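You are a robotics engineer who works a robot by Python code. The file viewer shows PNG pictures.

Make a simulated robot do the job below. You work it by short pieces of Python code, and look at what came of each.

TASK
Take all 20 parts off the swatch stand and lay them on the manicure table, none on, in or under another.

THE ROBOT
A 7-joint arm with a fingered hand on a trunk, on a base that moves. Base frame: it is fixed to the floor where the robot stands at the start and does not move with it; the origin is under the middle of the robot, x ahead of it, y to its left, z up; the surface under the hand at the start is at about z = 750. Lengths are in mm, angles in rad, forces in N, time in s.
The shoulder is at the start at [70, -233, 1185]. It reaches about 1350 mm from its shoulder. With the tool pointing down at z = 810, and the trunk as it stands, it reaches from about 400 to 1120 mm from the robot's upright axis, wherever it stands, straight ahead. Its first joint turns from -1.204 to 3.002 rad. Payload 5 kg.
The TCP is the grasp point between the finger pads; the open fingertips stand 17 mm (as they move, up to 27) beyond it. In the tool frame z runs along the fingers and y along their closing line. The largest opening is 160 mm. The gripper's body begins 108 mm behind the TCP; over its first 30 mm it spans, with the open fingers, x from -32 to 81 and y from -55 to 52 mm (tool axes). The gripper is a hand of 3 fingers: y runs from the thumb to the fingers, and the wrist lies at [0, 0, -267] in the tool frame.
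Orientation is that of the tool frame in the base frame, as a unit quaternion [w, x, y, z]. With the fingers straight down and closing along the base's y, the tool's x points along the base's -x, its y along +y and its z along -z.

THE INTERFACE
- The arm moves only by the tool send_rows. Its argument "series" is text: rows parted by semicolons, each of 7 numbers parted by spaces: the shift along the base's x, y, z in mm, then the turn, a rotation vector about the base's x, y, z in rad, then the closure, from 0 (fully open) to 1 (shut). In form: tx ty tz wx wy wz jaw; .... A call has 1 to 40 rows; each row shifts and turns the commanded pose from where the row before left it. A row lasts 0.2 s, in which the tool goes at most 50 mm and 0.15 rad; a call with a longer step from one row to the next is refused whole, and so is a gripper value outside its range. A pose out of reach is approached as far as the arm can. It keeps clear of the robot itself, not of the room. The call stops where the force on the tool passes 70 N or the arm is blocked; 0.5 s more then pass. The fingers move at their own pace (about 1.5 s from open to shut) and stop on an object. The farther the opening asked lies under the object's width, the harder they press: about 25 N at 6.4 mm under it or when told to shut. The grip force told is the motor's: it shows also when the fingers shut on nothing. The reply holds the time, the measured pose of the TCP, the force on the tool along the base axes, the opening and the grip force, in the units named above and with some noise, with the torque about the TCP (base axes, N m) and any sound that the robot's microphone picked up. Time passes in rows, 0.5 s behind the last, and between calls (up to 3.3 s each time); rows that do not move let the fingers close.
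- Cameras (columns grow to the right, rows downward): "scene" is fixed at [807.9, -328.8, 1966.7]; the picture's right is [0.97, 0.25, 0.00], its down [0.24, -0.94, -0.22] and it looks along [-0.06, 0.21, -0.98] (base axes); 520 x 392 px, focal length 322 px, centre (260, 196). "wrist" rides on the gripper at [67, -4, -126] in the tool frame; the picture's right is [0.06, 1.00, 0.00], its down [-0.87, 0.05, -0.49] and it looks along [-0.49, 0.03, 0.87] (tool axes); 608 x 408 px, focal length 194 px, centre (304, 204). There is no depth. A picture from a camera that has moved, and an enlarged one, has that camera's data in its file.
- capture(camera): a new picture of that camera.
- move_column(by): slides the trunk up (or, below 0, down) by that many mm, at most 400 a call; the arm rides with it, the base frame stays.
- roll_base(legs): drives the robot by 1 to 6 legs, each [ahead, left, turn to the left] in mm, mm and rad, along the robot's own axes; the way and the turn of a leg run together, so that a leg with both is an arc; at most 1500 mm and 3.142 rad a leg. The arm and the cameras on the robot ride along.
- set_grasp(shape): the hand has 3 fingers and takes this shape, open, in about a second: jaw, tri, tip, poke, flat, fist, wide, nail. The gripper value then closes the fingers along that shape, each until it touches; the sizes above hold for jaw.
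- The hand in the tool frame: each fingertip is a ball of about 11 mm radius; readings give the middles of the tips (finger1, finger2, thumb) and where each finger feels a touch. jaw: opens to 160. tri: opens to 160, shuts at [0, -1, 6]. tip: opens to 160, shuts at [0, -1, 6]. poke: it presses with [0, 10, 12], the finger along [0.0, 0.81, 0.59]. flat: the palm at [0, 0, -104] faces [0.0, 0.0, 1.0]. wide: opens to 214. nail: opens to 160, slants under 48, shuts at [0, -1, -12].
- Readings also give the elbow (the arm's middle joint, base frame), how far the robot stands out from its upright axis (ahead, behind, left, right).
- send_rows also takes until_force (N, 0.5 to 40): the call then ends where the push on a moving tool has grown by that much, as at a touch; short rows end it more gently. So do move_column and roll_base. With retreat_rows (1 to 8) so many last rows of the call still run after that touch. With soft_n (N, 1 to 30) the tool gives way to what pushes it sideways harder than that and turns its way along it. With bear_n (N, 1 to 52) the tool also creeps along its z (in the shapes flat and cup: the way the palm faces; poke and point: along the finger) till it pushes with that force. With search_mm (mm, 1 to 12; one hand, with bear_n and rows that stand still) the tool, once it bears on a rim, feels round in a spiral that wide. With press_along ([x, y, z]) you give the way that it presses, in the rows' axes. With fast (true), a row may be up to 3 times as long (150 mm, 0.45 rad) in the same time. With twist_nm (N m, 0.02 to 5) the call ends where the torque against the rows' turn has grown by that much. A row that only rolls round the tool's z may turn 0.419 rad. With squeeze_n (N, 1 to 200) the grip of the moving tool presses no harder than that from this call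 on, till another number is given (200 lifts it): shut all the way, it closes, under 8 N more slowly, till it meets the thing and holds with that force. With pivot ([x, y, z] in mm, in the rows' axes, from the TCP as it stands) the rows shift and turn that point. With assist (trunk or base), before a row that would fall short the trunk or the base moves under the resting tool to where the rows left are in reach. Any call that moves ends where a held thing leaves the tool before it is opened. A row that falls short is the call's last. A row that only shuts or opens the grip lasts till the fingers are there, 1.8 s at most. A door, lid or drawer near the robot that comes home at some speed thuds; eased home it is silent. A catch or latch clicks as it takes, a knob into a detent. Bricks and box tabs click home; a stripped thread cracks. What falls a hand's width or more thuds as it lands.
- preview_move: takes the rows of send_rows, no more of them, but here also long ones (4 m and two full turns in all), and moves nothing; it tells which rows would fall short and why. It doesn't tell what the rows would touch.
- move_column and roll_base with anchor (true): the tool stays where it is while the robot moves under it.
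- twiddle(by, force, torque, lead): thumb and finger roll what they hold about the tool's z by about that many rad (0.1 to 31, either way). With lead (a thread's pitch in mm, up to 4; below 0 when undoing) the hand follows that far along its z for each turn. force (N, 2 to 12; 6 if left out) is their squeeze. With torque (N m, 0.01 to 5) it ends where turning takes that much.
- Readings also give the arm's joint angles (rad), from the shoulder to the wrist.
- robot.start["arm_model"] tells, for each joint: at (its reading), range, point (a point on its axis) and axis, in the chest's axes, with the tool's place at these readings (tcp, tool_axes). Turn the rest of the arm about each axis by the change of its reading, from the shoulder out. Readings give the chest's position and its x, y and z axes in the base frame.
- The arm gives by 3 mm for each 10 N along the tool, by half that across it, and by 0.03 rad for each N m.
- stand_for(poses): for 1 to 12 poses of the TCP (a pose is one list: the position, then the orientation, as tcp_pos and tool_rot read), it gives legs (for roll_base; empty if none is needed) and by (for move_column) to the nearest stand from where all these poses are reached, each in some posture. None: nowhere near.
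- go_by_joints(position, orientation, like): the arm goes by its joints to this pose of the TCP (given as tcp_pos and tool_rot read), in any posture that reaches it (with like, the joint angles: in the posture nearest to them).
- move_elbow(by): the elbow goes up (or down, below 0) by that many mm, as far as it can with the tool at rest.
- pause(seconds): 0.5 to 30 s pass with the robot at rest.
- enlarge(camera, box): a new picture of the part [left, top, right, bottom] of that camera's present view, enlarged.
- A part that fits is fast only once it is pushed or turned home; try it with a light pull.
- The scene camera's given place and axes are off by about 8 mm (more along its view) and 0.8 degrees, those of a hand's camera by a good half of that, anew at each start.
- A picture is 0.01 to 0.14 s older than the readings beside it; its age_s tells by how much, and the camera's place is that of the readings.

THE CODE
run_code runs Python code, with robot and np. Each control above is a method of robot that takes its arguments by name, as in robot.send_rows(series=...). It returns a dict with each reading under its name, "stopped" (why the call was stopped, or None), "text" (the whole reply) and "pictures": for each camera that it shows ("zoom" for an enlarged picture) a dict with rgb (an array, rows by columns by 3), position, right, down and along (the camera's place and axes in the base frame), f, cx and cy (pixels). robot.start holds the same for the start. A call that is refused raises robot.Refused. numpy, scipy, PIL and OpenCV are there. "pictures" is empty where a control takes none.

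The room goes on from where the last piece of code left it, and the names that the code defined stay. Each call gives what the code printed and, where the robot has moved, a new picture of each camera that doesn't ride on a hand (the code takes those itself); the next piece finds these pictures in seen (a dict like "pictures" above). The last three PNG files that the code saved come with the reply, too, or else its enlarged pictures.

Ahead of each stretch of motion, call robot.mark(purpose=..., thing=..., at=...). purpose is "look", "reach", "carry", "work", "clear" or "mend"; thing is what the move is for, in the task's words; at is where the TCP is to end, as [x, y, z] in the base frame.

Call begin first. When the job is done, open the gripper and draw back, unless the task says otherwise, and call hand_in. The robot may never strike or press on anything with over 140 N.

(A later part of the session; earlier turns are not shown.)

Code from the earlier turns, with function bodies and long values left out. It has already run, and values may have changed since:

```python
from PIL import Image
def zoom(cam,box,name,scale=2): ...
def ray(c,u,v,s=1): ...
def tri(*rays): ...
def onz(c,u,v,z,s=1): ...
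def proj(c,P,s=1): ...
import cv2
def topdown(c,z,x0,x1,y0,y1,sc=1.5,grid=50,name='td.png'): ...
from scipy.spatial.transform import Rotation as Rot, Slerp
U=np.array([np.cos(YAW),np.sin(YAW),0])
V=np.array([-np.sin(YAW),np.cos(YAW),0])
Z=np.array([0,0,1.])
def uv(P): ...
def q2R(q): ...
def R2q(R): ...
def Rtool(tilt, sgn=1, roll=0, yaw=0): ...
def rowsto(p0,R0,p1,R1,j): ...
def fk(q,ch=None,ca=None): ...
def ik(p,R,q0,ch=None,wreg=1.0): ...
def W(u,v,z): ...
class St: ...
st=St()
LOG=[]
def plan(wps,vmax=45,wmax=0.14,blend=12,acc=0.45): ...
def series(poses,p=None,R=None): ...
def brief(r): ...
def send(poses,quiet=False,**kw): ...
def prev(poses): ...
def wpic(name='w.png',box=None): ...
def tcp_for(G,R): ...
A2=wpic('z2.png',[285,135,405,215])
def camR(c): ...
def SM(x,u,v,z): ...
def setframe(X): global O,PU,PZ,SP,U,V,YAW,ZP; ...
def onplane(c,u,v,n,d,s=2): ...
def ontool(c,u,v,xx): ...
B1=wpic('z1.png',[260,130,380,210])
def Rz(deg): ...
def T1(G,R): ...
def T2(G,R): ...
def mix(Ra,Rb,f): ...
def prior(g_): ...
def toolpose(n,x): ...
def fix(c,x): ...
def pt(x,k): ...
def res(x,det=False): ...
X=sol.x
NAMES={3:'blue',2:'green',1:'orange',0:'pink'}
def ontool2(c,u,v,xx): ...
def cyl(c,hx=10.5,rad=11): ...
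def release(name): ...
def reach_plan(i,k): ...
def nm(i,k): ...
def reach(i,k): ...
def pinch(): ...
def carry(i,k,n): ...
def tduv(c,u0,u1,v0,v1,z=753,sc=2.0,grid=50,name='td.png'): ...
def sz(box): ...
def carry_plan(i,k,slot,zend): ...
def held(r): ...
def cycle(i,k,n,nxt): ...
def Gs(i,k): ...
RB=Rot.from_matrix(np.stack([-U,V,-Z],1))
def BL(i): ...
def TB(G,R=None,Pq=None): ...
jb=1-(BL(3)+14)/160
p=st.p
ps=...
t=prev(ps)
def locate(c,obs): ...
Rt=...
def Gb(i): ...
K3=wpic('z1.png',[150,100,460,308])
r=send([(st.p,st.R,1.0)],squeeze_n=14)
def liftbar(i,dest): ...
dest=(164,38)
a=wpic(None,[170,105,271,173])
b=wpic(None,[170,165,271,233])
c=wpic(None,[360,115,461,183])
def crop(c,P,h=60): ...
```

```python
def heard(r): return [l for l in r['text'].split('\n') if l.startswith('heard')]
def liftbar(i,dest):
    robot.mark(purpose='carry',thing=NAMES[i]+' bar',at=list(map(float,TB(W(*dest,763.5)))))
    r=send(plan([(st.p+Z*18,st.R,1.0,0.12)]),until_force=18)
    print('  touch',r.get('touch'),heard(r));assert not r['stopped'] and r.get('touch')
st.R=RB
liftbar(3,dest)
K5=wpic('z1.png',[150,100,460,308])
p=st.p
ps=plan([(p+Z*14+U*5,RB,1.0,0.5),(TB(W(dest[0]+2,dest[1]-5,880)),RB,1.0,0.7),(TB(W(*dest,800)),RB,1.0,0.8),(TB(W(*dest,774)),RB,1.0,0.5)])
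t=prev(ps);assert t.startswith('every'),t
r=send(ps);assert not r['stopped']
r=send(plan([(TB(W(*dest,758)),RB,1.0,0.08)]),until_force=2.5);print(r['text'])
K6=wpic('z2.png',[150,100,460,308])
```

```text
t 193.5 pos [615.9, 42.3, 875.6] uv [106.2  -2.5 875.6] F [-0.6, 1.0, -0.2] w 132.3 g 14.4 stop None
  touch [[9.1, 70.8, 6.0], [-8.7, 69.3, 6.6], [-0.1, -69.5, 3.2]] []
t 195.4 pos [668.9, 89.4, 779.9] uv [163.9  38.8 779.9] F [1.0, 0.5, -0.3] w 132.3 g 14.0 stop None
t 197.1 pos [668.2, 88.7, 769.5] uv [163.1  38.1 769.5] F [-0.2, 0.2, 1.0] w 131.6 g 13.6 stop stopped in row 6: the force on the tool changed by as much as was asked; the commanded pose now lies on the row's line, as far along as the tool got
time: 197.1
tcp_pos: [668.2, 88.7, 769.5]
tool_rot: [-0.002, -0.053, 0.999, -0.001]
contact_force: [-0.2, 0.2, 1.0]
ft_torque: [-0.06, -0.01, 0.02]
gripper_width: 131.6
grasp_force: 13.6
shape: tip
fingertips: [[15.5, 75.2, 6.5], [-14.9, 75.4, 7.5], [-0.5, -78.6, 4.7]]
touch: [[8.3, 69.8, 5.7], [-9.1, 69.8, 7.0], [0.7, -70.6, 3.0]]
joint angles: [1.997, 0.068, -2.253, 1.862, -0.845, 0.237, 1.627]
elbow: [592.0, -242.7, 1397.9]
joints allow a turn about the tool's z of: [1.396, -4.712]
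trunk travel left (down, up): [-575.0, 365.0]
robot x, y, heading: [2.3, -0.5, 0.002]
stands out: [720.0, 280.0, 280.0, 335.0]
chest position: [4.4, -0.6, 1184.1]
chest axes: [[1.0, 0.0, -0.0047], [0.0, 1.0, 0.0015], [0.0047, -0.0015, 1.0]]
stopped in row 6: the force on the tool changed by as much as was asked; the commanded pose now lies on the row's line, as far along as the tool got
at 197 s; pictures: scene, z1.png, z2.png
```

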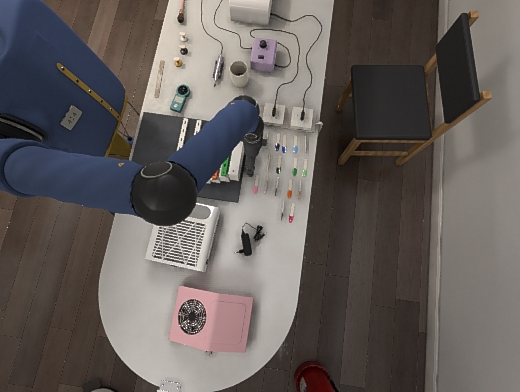

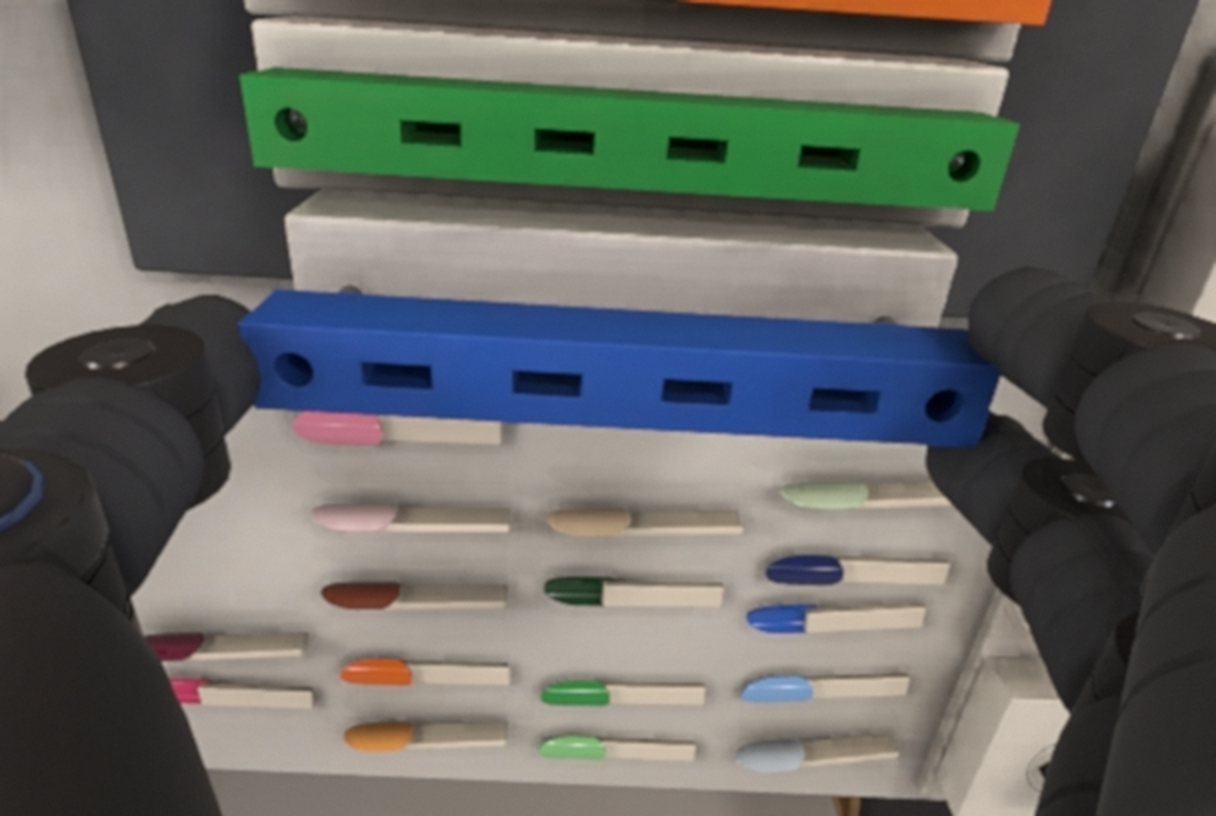

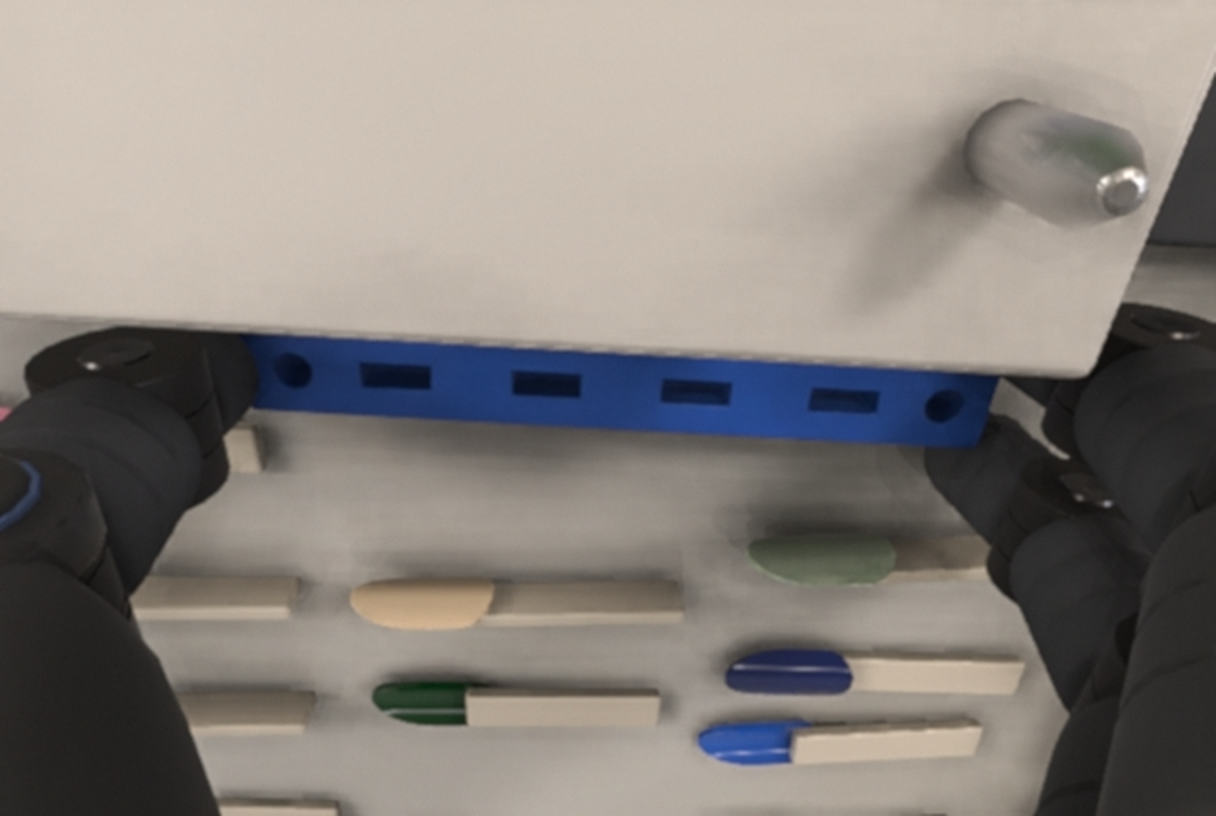

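```python
robot.mark(purpose='clear',thing='blue bar',at=list(map(float,st.p+Z*100)))
r=send([(st.p,st.R,jb)]); print(r.get('touch'))
p=st.p
ps=plan([(p+Z*20,RB,jb,0.4),(TB(W(163,34,868)),RB,jb),(TB(W(125,18,888)),RB,0.0),(TB(Gb(2)+Z*48),RB,0.0)])
t=prev(ps);assert t.startswith('every'),t
robot.mark(purpose='reach',thing='green bar',at=list(map(float,TB(Gb(2)))))
r=send(ps)
r=robot.set_grasp(shape='wide');st.r=r;st.j=0.0;print(r['text'])
K7=wpic('z1.png',[120,90,490,338])
```

```text
t 198.5 pos [668.7, 88.6, 767.9] uv [163.6  38.  767.9] F [-0.9, 0.3, -0.2] w 150.3 g 0.0 stop None
None
t 200.4 pos [581.3, 41.1, 883.2] uv [ 71.7  -0.  883.2] F [0.4, 0.1, 0.9] w 159.0 g 0.0 stop None
time: 201.3
tcp_pos: [581.3, 40.9, 883.2]
tool_rot: [0.003, -0.053, 0.999, 0.001]
contact_force: [0.0, -0.2, -1.1]
ft_torque: [0.0, -0.02, 0.07]
gripper_width: 212.1
grasp_force: 0.1
shape: wide
fingertips: [[15.5, 117.8, -10.7], [-14.6, 118.3, -11.2], [0.0, -119.0, -14.9]]
joint angles: [2.18, 0.199, -2.15, 2.14, -0.897, 0.276, 1.754]
elbow: [540.3, -313.7, 1484.7]
trunk travel left (down, up): [-575.0, 365.0]
robot x, y, heading: [2.3, -0.5, 0.002]
stands out: [636.0, 280.0, 280.0, 412.0]
chest position: [4.4, -2.5, 1184.7]
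chest axes: [[1.0, 0.0, -0.0043], [0.0, 1.0, 0.0021], [0.0043, -0.0021, 1.0]]
at 201 s; pictures: scene, z1.png
```

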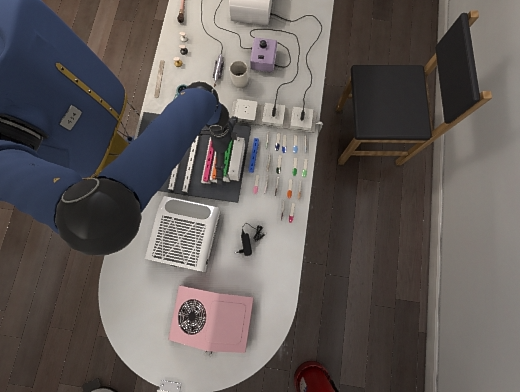

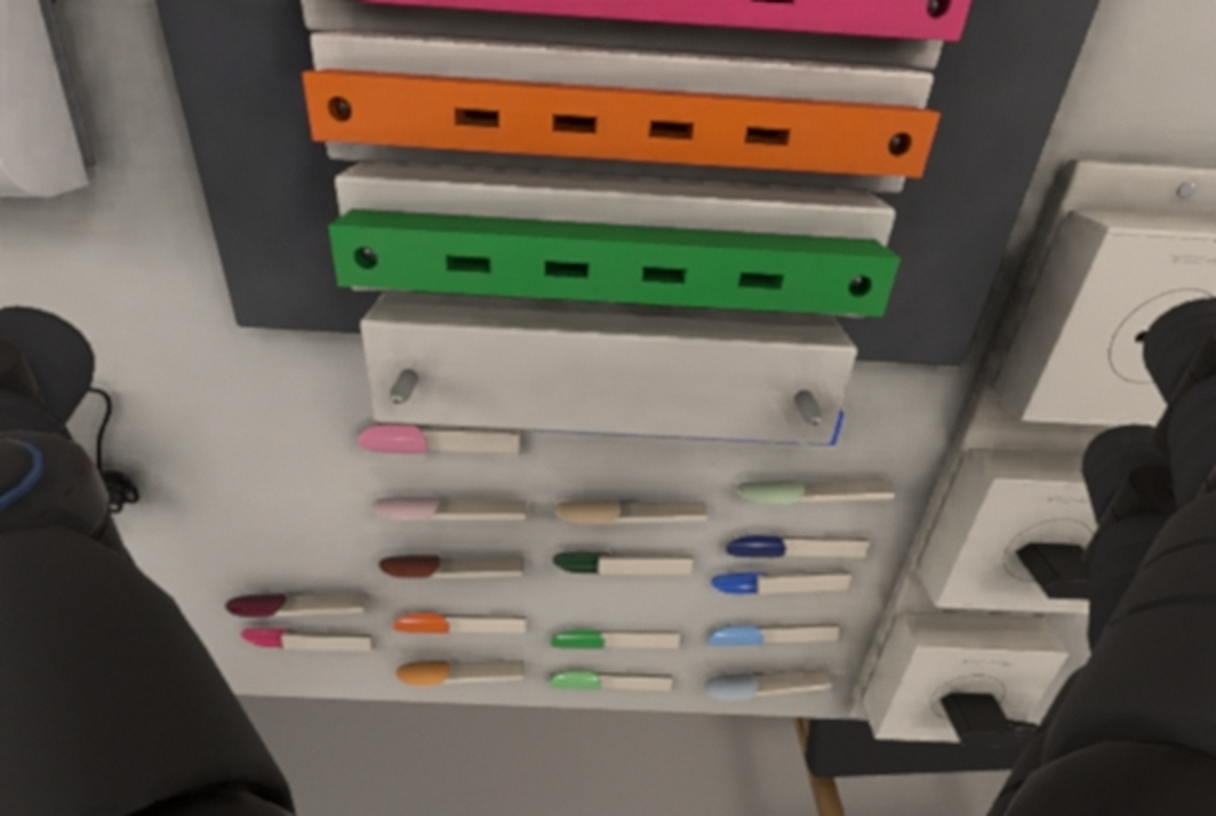

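```python
jg=1-(BL(2)+13)/214
r=send(plan([(Gb(2)+Z*30,RB,jg,0.2)]));print(r['fingertips'],r['gripper_width'])
K8=wpic('z1.png',[120,90,490,338])
```

```text
t 202.6 pos [580.5, 40.6, 859.8] uv [ 70.8  -0.4 859.8] F [-0.5, -0.3, -0.5] w 178.2 g 4.6 stop None
[[14.0, 97.7, 1.2], [-15.1, 98.3, 2.4], [-0.1, -100.6, 0.1]] 178.2
at 203 s; pictures: scene, z1.png
```

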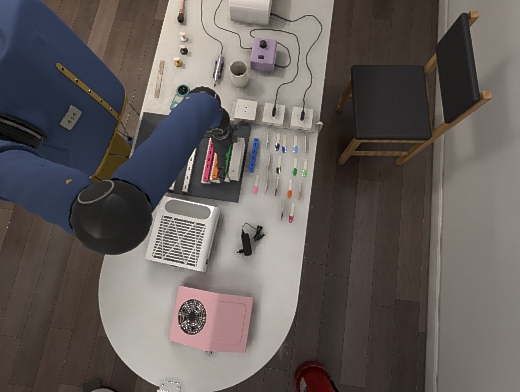

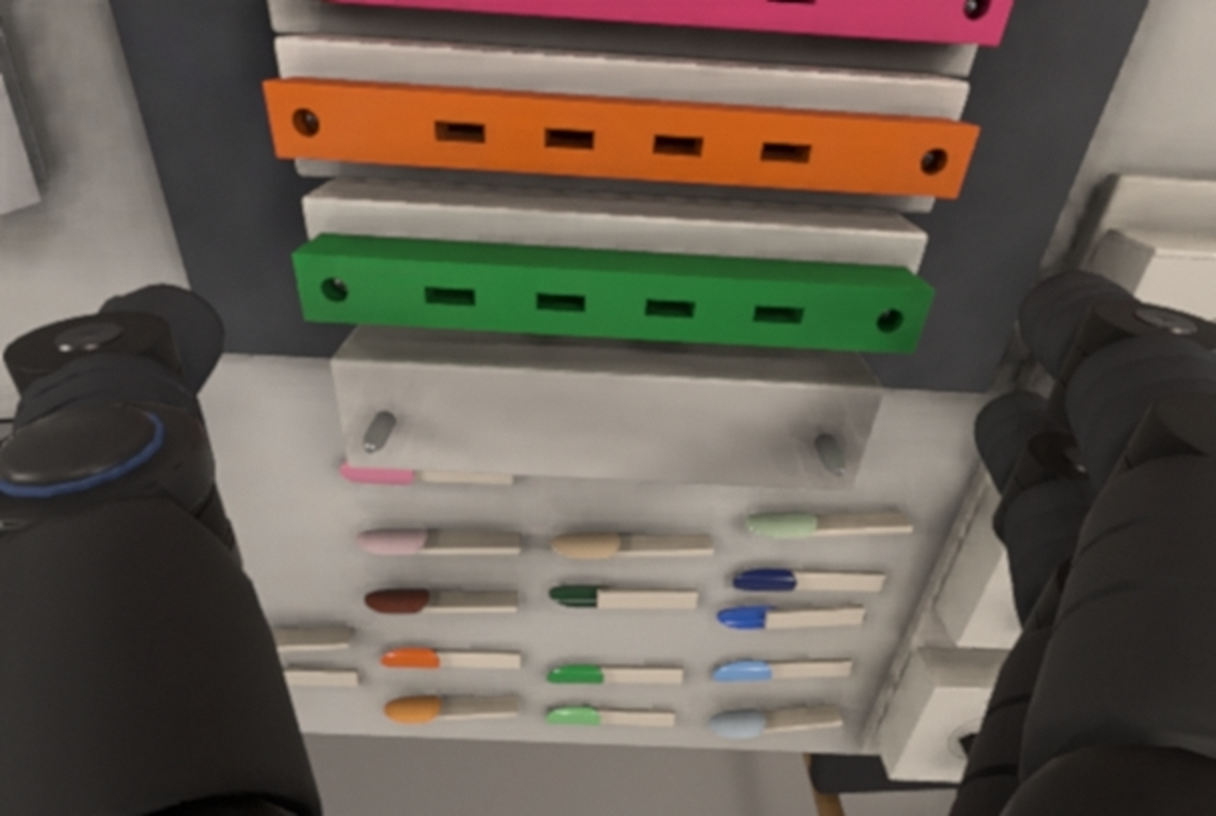

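```python
rr=robot.capture(camera='wrist');print(rr['text'])
T,Rt=locate(K8,[(('c',2,-1,-1),293,255),(('c',2,-1,1),933,291),(('c',2,1,-1),305,320),(('c',2,1,1),915,352),(('h',2,-1),334,289),(('h',2,1),889,320),(('c',1,-1,-1),264,81),(('c',1,-1,1),979,126),(('c',1,1,-1),276,157),(('c',1,1,1),959,197),(('h',1,-1),305,122),(('h',1,1),933,160)])
print('true',uv(T),'cmd',uv(st.p),'rot err',(Rt*st.R.inv()).as_rotvec()*1000)
for nm_,c,pts,xx in [('K8',K8,[(168,335),(1075,322),(1022,440)],[0,15,-15]),('K7',K7,[(35,362),(1198,352),(1132,472)],[0,15,-15])]:
    print(nm_,[ontool2(c,*p_,x_) for p_,x_ in zip(pts,xx)])
print(ontool2(K8,88,338,11),ontool2(K8,1165,320,25.5),ontool2(K3,70,354,11))
```

```text
taken
delta [ 2.69  2.23  1.05 -0.6  -0.59 -0.79] rms 0.2590970828575546
true [ 73.19   1.54 861.57] cmd [ 70.98   0.   861.36] rot err [ 1.09 -6.33 -0.14]
K8 [array([  0.  , -98.77,   0.32]), array([15.  , 94.85, -0.45]), array([-15.  ,  94.62,  -1.12])]
K7 [array([   0.  , -116.12,  -13.96]), array([ 15.  , 111.76, -12.26]), array([-15.  , 113.2 , -11.64])]
[ 11.   -95.76 -23.14] [ 25.5   91.75 -22.78] [ 11.   -86.4  -18.67]
at 203 s; pictures: none, as the robot has not moved
```

```python
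st.R=Rot.from_rotvec([0.001,-0.005,0])*RB
TZ={2:6.3,1:2.5,0:-4.5}
def Tb(i): return W(PU*i-0.6,0.8,ZP+PZ*i-5.5+TZ[i])
r=send(plan([(Tb(2),RB,jg,0.3)]),until_force=4);print(r['fingertips'])
assert not r['stopped']
r=send([(st.p,st.R,1.0)],squeeze_n=16);print(r['text'])
K4=wpic('z2.png',[120,90,490,338])
```

```text
t 204.2 pos [581.2, 41.5, 836.7] uv [ 71.6   0.4 836.7] F [0.1, -0.7, -0.2] w 169.1 g 0.0 stop None
[[15.1, 95.9, 2.6], [-14.5, 96.0, 2.5], [-0.5, -97.2, 2.0]]
t 205.8 pos [581.0, 41.0, 836.6] uv [ 71.4  -0.1 836.6] F [0.4, 0.0, 1.4] w 154.1 g 16.4 stop None
time: 205.8
tcp_pos: [581.0, 41.0, 836.6]
tool_rot: [-0.003, -0.053, 0.999, -0.001]
contact_force: [0.4, 0.0, 1.4]
mean force: [0.09, -0.06, 0.2]
ft_torque: [-0.2, -0.06, -0.03]
gripper_width: 154.1
grasp_force: 16.4
shape: wide
fingertips: [[15.3, 85.9, 6.9], [-14.8, 81.0, 6.7], [0.1, -92.1, 4.9]]
touch: [[12.0, 78.2, 3.8], [-11.7, 75.3, 4.0], [0.9, -81.7, 2.8]]
joint angles: [2.115, 0.173, -2.183, 2.124, -0.885, 0.216, 1.751]
elbow: [559.9, -299.0, 1455.7]
joints allow a turn about the tool's z of: [1.222, -4.887]
trunk travel left (down, up): [-575.0, 365.0]
robot x, y, heading: [2.3, -0.5, 0.002]
stands out: [653.0, 280.0, 280.0, 398.0]
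chest position: [5.2, -2.6, 1184.1]
chest axes: [[1.0, 0.0, -0.0043], [0.0, 1.0, 0.002], [0.0043, -0.002, 1.0]]
at 206 s; pictures: scene, z2.png
```

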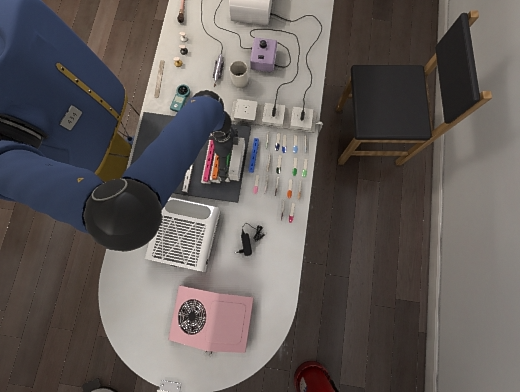

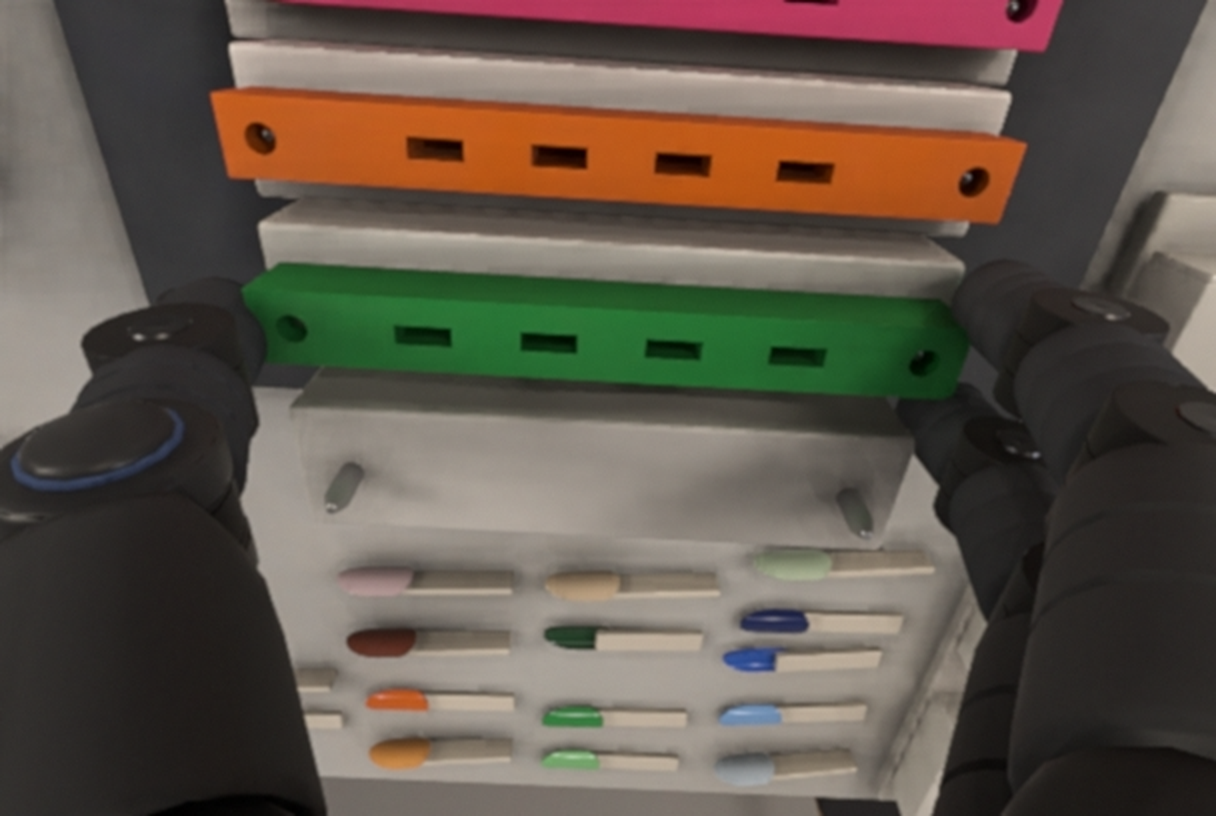

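```python
T,Rt=locate(K4,[(('h',2,-1),291,328),(('h',2,1),922,362),(('c',1,-1,-1),211,92),(('c',1,-1,1),1027,144),(('c',1,1,-1),229,177),(('c',1,1,1),999,222),(('h',1,-1),260,138),(('h',1,1),974,182),(('s',2,1,-1,-1),770,347),(('s',2,4,-1,-1),394,326)])
print('true',uv(T),'rot err',(Rt*RB.inv()).as_rotvec()*1000)
for k in [('c',2,-1,1),('c',2,1,1),('c',2,-1,-1),('c',2,1,-1)]: print(k,Rt.inv().apply(pt(X,k)-T))
wpic('z1.png',[385,150,486,218]); wpic('z2.png',[150,150,251,218]);
```

```text
delta [ 1.7   2.93  2.14 -0.91 -2.05  0.04] rms 0.19281663900187773
true [ 73.17   2.63 839.02] rot err [-3.94  2.13  0.19]
('c', 2, -1, 1) [10.98 76.17  1.91]
('c', 2, 1, 1) [-6.64 76.17  1.86]
('c', 2, -1, -1) [ 11.01 -81.41   2.49]
('c', 2, 1, -1) [ -6.61 -81.41   2.45]
at 206 s; pictures: z1.png, z2.png
```

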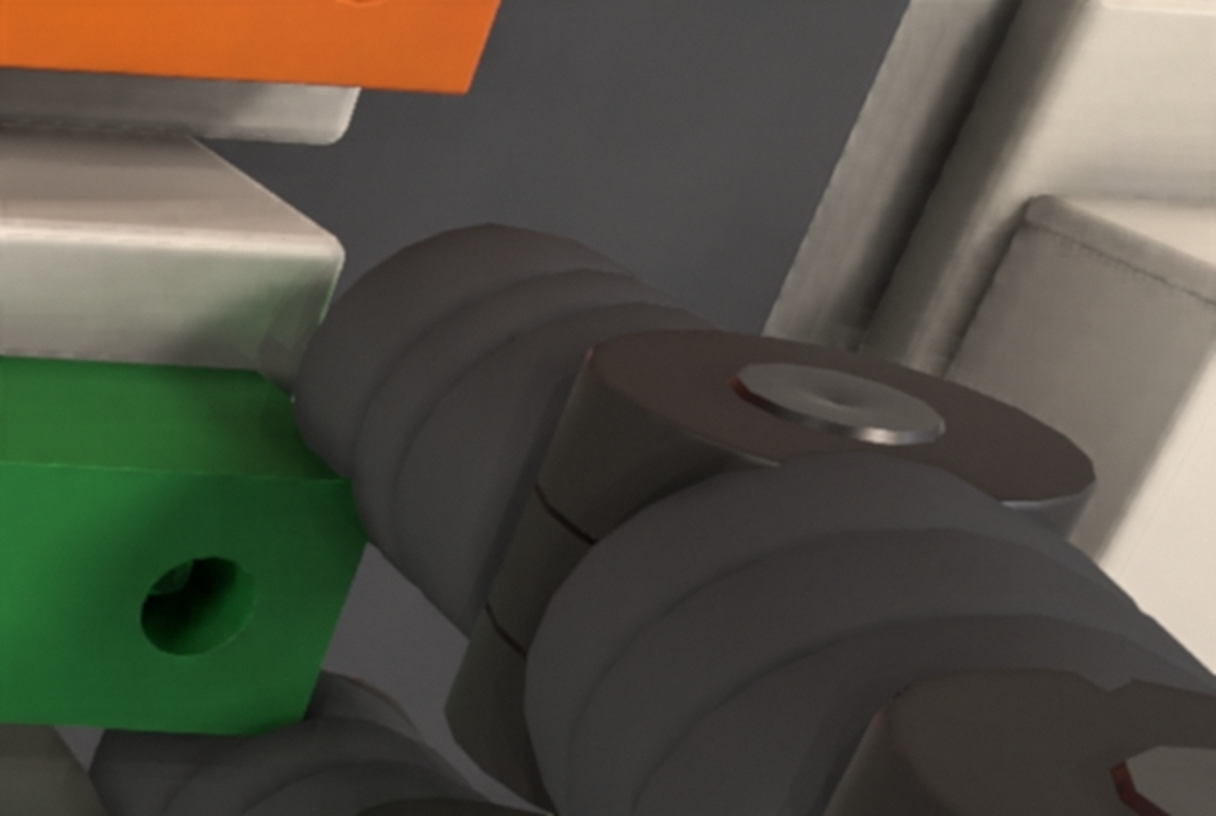

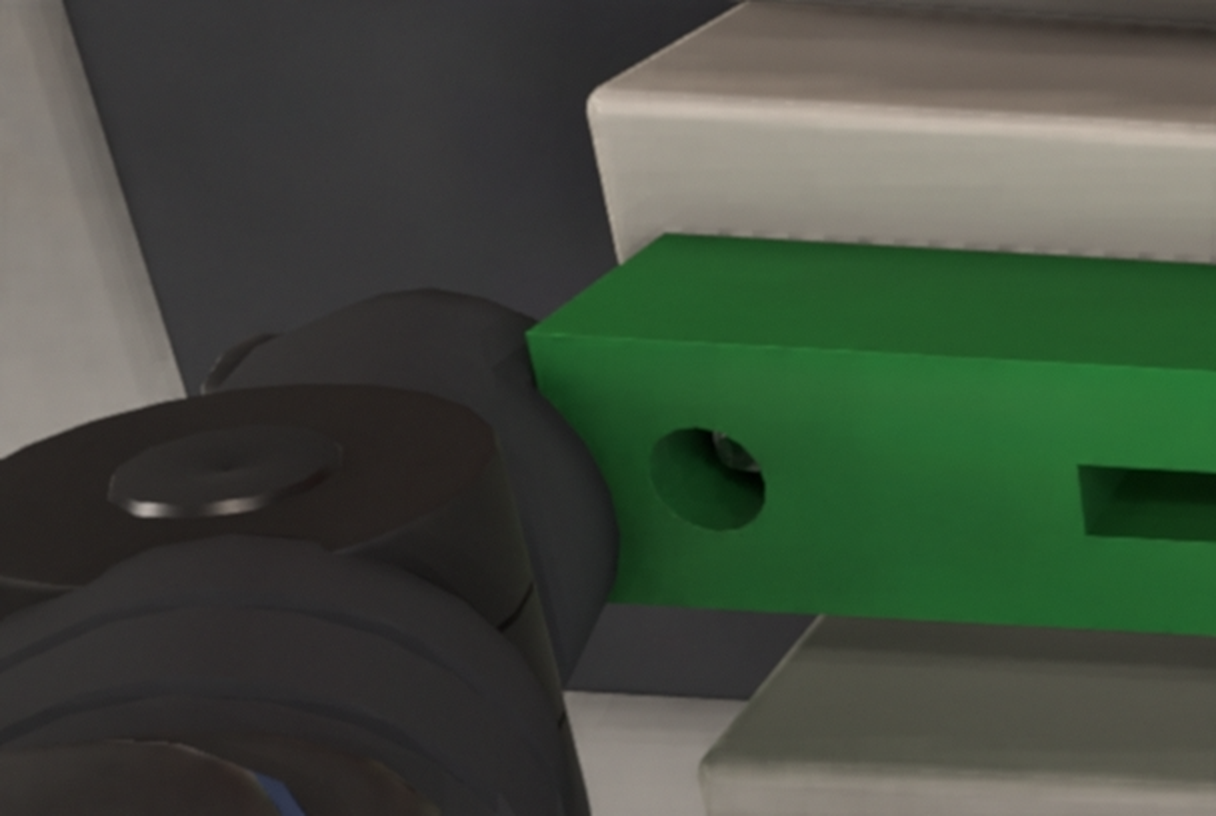

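```python
robot.mark(purpose='reach',thing='green bar',at=list(map(float,st.p-U*2-V*2-Z*1.8)))
j1=1-(BL(2)+6)/214
p1=st.p-U*2.0-V*2.0-Z*1.8
r=send([(st.p,st.R,j1),(p1,st.R,j1),(p1,st.R,1.0)]);print(r['text'])
K4=wpic('z2.png',[120,90,490,338])
```

```text
t 208.4 pos [579.5, 38.6, 835.3] uv [ 69.6  -2.3 835.3] F [0.9, -1.8, 1.5] w 154.9 g 15.7 stop None
time: 208.4
tcp_pos: [579.5, 38.6, 835.3]
tool_rot: [-0.001, -0.053, 0.999, 0.001]
contact_force: [0.9, -1.8, 1.5]
ft_torque: [0.06, -0.03, 0.0]
gripper_width: 154.9
grasp_force: 15.7
shape: wide
fingertips: [[15.6, 87.2, 7.0], [-15.5, 86.8, 7.1], [0.7, -88.2, 4.2]]
touch: [[9.0, 81.0, 0.9], [-9.0, 81.5, 1.7], [0.3, -79.4, 0.2]]
joint angles: [2.112, 0.18, -2.185, 2.131, -0.881, 0.209, 1.749]
elbow: [560.0, -302.3, 1452.3]
joints allow a turn about the tool's z of: [1.222, -4.887]
trunk travel left (down, up): [-575.0, 365.0]
robot x, y, heading: [2.3, -0.5, 0.002]
stands out: [653.0, 280.0, 280.0, 402.0]
chest position: [5.1, -3.0, 1184.1]
chest axes: [[1.0, -0.0001, -0.0043], [0.0001, 1.0, 0.0022], [0.0043, -0.0022, 1.0]]
at 208 s; pictures: scene, z2.png
```

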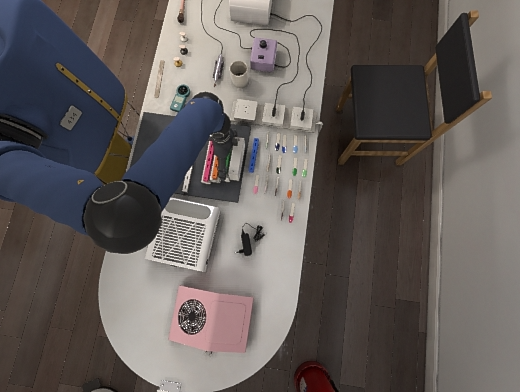

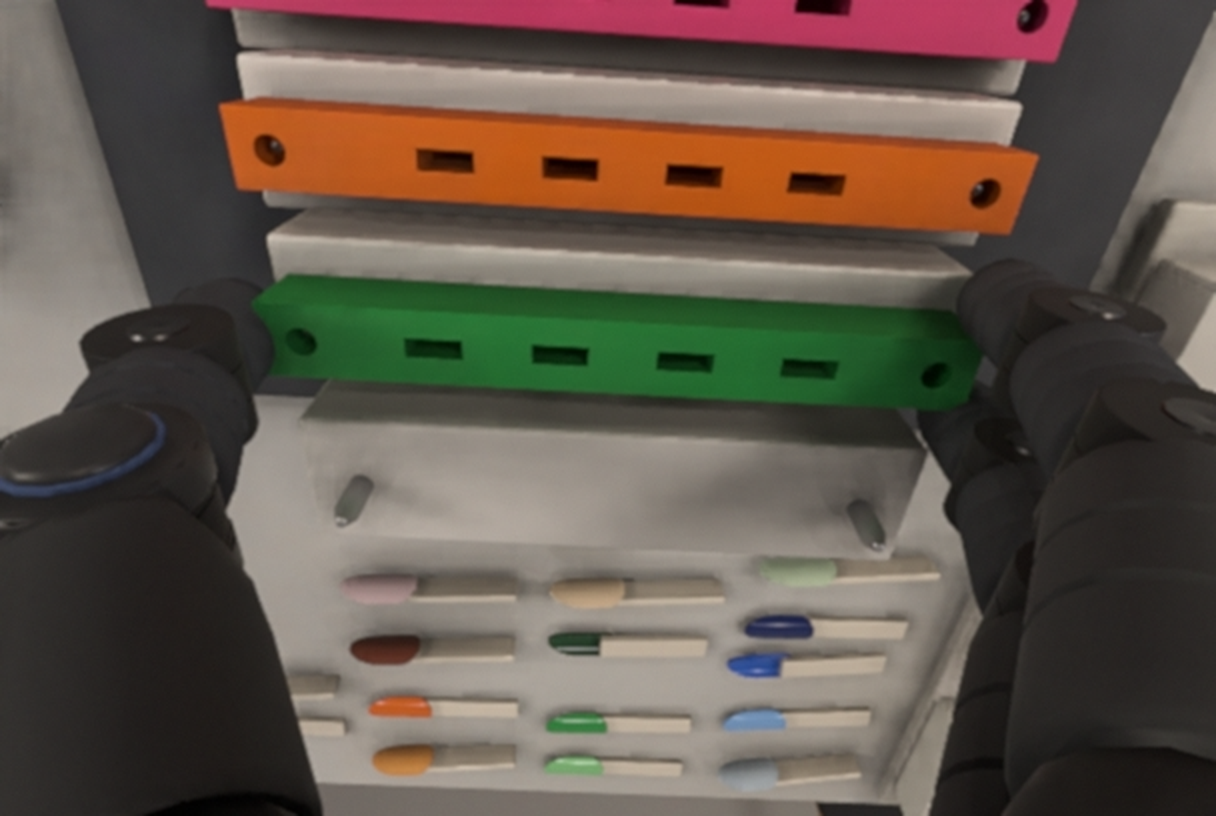

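```python
def carrybar(i,dest):
    p=st.p; g=uv(p); zt=max(g[2]+30,886)
    zl=751+18+(g[2]-18-(ZP+PZ*i))   # TCP height with the bar on the table
    ps=plan([(W(g[0]+2,g[1]-6,zt),RB,1.0,0.7),(W(150,-110,zt+2),RB,1.0),(W(dest[0]-6,dest[1]+15,835),RB,1.0),(W(*dest,zl+30),RB,1.0,0.7),(W(*dest,zl+9),RB,1.0,0.4)],vmax=40)
    t=prev(ps);assert t.startswith('every'),t
    r=send(ps);assert not r['stopped'] and r.get('touch')
    r=send(plan([(W(*dest,zl-6),RB,1.0,0.08)]),until_force=2.5);print('  zl',zl,r['fingertips'],r.get('touch'),heard(r))
    return r
dest=(299,-345)
liftbar(2,dest)
K5=wpic('z1.png',[120,90,490,338])
print(st.r['fingertips'])
```

```text
t 209.8 pos [580.2, 39.7, 852.9] uv [ 70.5  -1.3 852.9] F [0.3, -1.0, -1.1] w 154.5 g 16.1 stop None
  touch [[9.1, 81.1, 1.2], [-9.6, 80.5, 2.6], [0.2, -78.5, 0.3]] ['heard: pop']
[[15.6, 87.2, 7.0], [-15.5, 86.8, 7.1], [0.7, -88.2, 4.2]]
at 210 s; pictures: scene, z1.png
```

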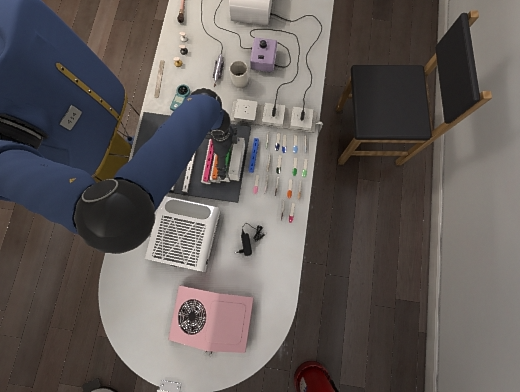

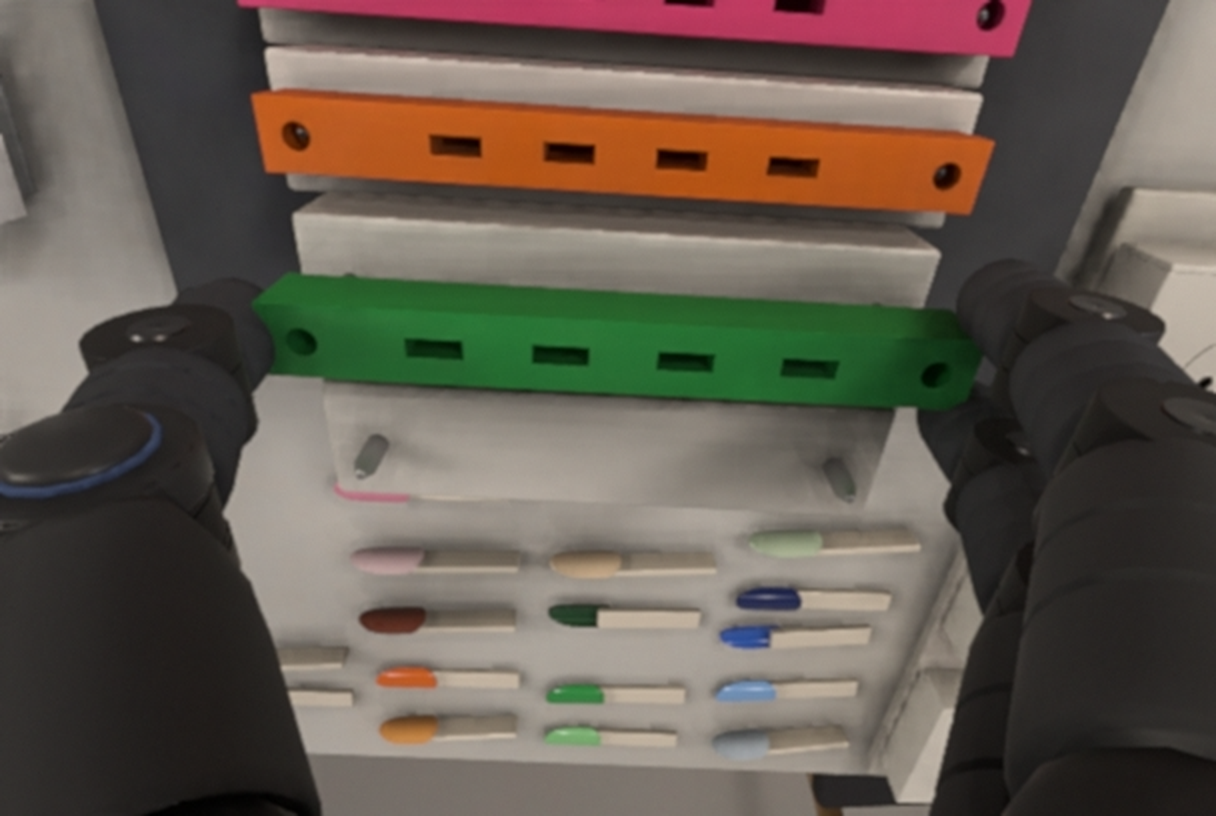

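```python
r=carrybar(2,dest)
K6=wpic('z2.png',[100,60,510,335])
```

```text
t 213.6 pos [844.7, -277.8, 774.2] uv [ 300.  -344.9  774.2] F [-0.3, -0.3, 0.2] w 154.1 g 16.2 stop None
t 215.0 pos [843.6, -278.5, 767.7] uv [ 298.9 -345.5  767.7] F [0.2, -1.0, 0.0] w 153.8 g 16.1 stop stopped in row 5: the force on the tool changed by as much as was asked; the commanded pose now lies on the row's line, as far along as the tool got
  zl 768.0 [[15.6, 87.2, 7.0], [-15.5, 86.8, 7.1], [0.7, -88.2, 4.2]] [[9.3, 82.0, 2.3], [-9.6, 81.8, 2.7], [0.7, -78.3, 0.0]] []
at 215 s; pictures: scene, z2.png
```

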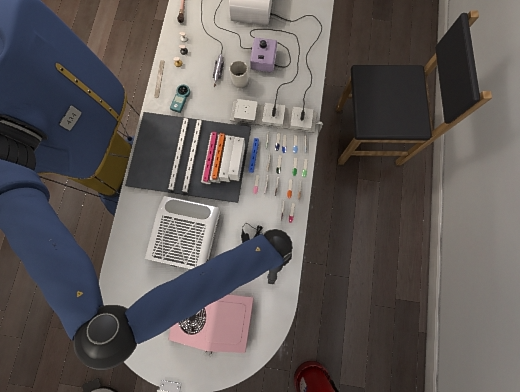

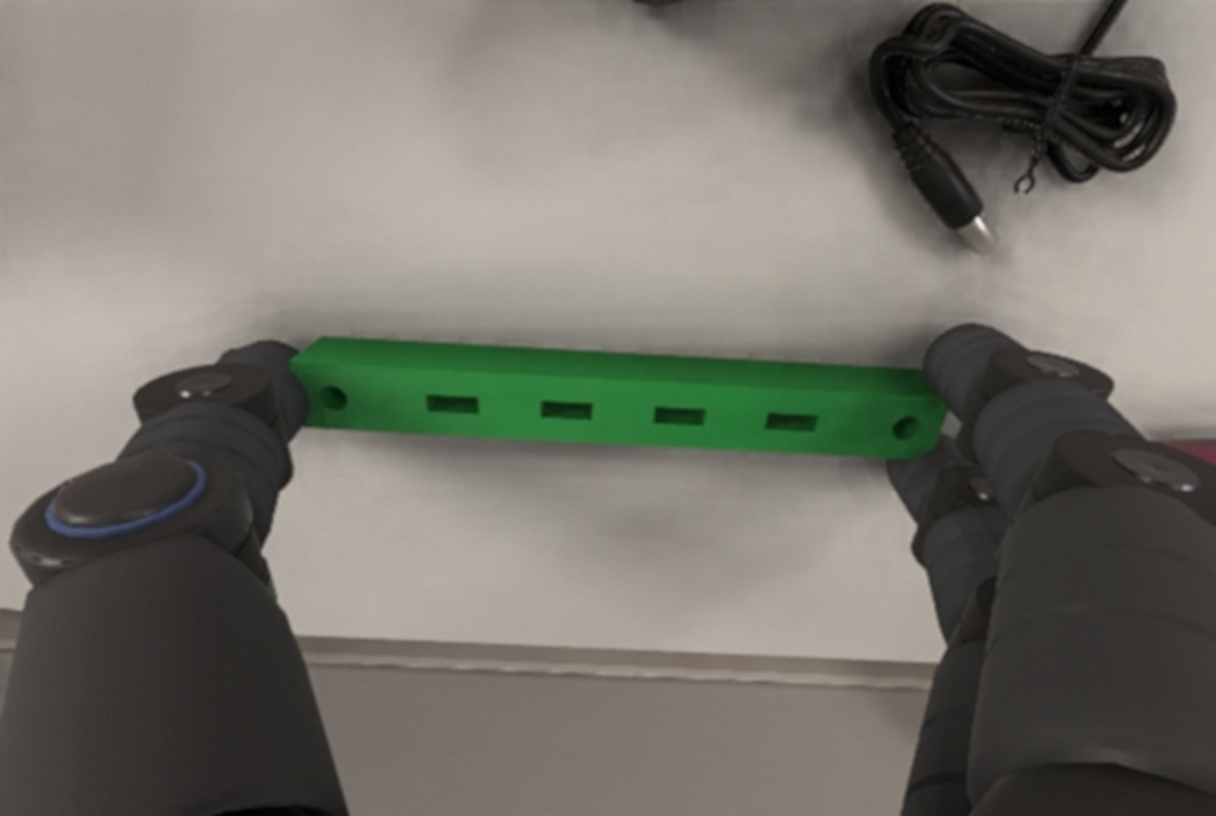

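```python
def releasebar(i):
    robot.mark(purpose='clear',thing=NAMES[i]+' bar',at=list(map(float,st.p+Z*70)))
    r=send([(st.p,st.R,1-(BL(i)+13)/214)]); print('  touch',r.get('touch'))
TZ={1:-3.0,0:-10.5}
def Tb(i): return W(PU*i,0.5,ZP+PZ*i+TZ[i])
def tobar(i):
    p=st.p;j0=st.j;j=max(0,1-(BL(i)+13)/214);g=uv(p)
    ps=plan([(p+Z*22,RB,j0,0.5),(W(g[0]-10,g[1]+20,835),RB,j0),(W(150,-120,885),RB,j),(W(PU*i+25,-10,882),RB,j),(Tb(i)-U*1.5-V*1.5+Z*48,RB,j),(Tb(i)-U*1.5-V*1.5+Z*26,RB,j,0.5)],vmax=42)
    t=prev(ps);assert t.startswith('every'),t
    robot.mark(purpose='reach',thing=NAMES[i]+' bar',at=list(map(float,Tb(i))))
    r=send(ps);print(r['fingertips']);return r
releasebar(2); r=tobar(1)
K8=wpic('z1.png',[120,90,490,338])
cc=fix(K8,X);print({k:proj(cc,pt(X,k),2).round(0).tolist() for k in [('c',1,-1,-1),('c',1,-1,1),('c',0,-1,-1),('c',0,-1,1)]})
```

```text
t 216.3 pos [845.4, -278.4, 767.2] uv [ 300.7 -345.6  767.2] F [-0.5, -0.3, 0.0] w 167.1 g 0.0 stop None
  touch None
t 219.7 pos [544.8, 37.7, 839.1] uv [ 35.    0.4 839.1] F [0.0, -0.2, -0.1] w 190.4 g 0.0 stop None
[[14.4, 106.1, -4.0], [-15.1, 105.6, -3.8], [-0.2, -106.7, -5.7]]
{('c', 1, -1, -1): [262.0, 265.0], ('c', 1, -1, 1): [979.0, 306.0], ('c', 0, -1, -1): [233.0, 94.0], ('c', 0, -1, 1): [1024.0, 144.0]}
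at 220 s; pictures: scene, z1.png
```

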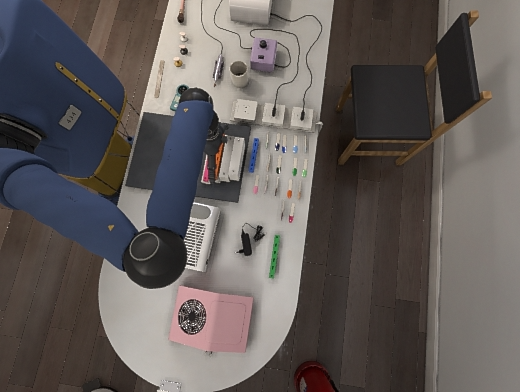

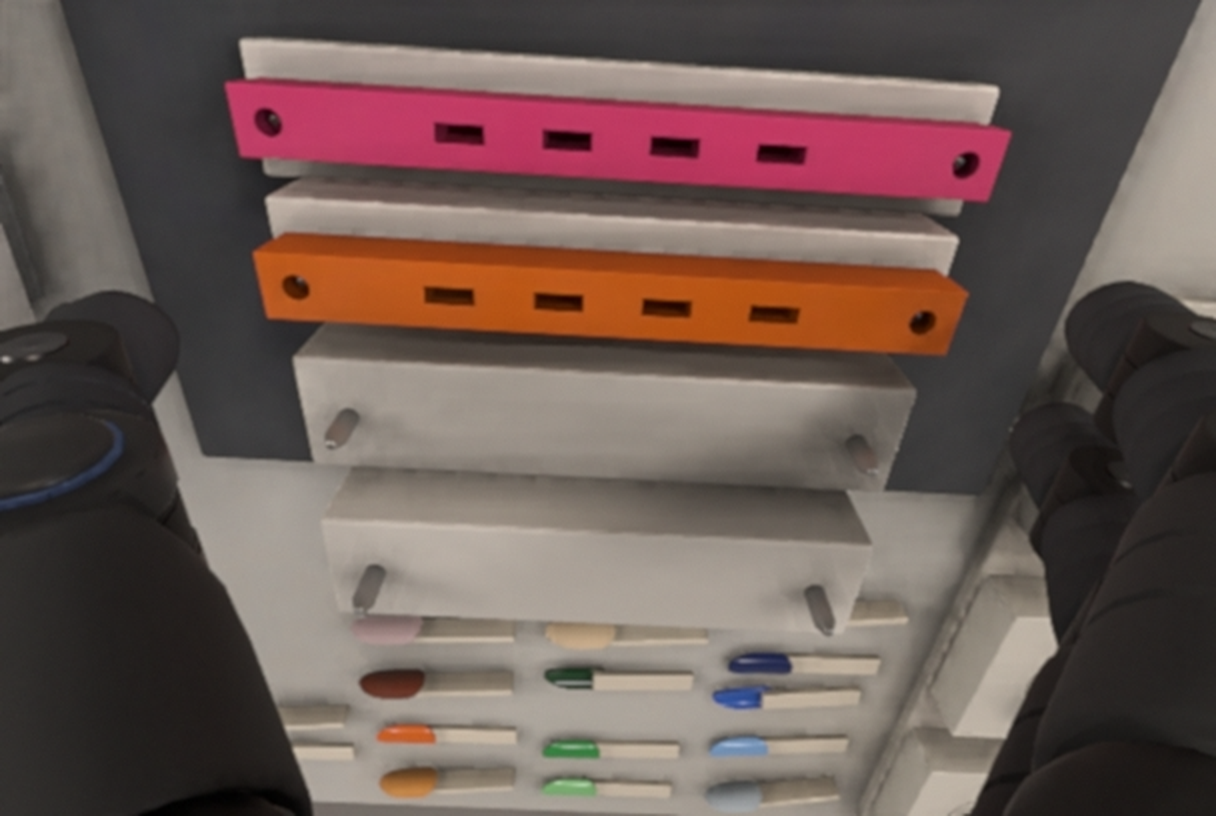

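```python
T,Rt=locate(K8,[(('c',1,-1,-1),254,251),(('c',1,-1,1),968,293),(('c',1,1,-1),267,318),(('c',1,1,1),947,354),(('h',1,-1),295,286),(('h',1,1),922,321),(('c',0,-1,-1),226,82),(('c',0,-1,1),1011,131),(('c',0,1,-1),241,156),(('c',0,1,1),988,201),(('h',0,-1),267,122),(('h',0,1),964,164)])
print('true',uv(T),'cmd',uv(st.p),'rot err',(Rt*st.R.inv()).as_rotvec()*1000)
st.p=T;st.R=Rt
r=send(plan([(Tb(1),RB,st.j,0.3)]),until_force=4);print(r['fingertips'])
assert not r['stopped']
K3=wpic('z1.png',[120,90,490,338])
r=send([(st.p,st.R,1.0)],squeeze_n=20);print(r['text'])
K4=wpic('z2.png',[120,90,490,338])
```

```text
delta [ 2.32  2.87  2.46  0.06  3.22 -0.8 ] rms 0.22633975868861184
true [ 37.21   2.12 841.63] cmd [ 33.99  -1.   838.22] rot err [-1.4   0.75  0.01]
t 221.5 pos [543.8, 33.3, 809.8] uv [ 33.6  -3.8 809.8] F [-0.5, 0.6, -0.5] w 190.4 g 0.1 stop None
[[14.4, 106.1, -4.0], [-15.1, 105.6, -3.8], [-0.2, -106.7, -5.7]]
t 222.6 pos [543.5, 35.1, 809.5] uv [ 33.5  -2.  809.5] F [-0.4, 2.0, 2.6] w 174.0 g 20.0 stop None
time: 222.6
tcp_pos: [543.5, 35.1, 809.5]
tool_rot: [0.001, -0.053, 0.999, 0.0]
contact_force: [-0.4, 2.0, 2.6]
mean force: [-0.19, 0.93, 0.99]
ft_torque: [0.04, 0.0, -0.04]
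gripper_width: 174.0
grasp_force: 20.0
shape: wide
fingertips: [[14.9, 96.8, 3.3], [-16.0, 98.0, 2.5], [0.3, -98.5, 1.3]]
touch: [[9.1, 90.9, -3.1], [-9.0, 92.3, -4.0], [-0.4, -89.2, -3.4]]
joint angles: [1.847, 0.284, -1.918, 2.185, -1.206, 0.059, 1.761]
elbow: [602.1, -356.4, 1324.0]
joints allow a turn about the tool's z of: [1.222, -4.712]
trunk travel left (down, up): [-578.0, 362.0]
robot x, y, heading: [2.3, -0.5, 0.002]
stands out: [689.0, 280.0, 280.0, 450.0]
chest position: [5.5, -3.0, 1185.6]
chest axes: [[1.0, 0.0, -0.0043], [0.0, 1.0, 0.0022], [0.0043, -0.0022, 1.0]]
at 223 s; pictures: scene, z1.png, z2.png
```

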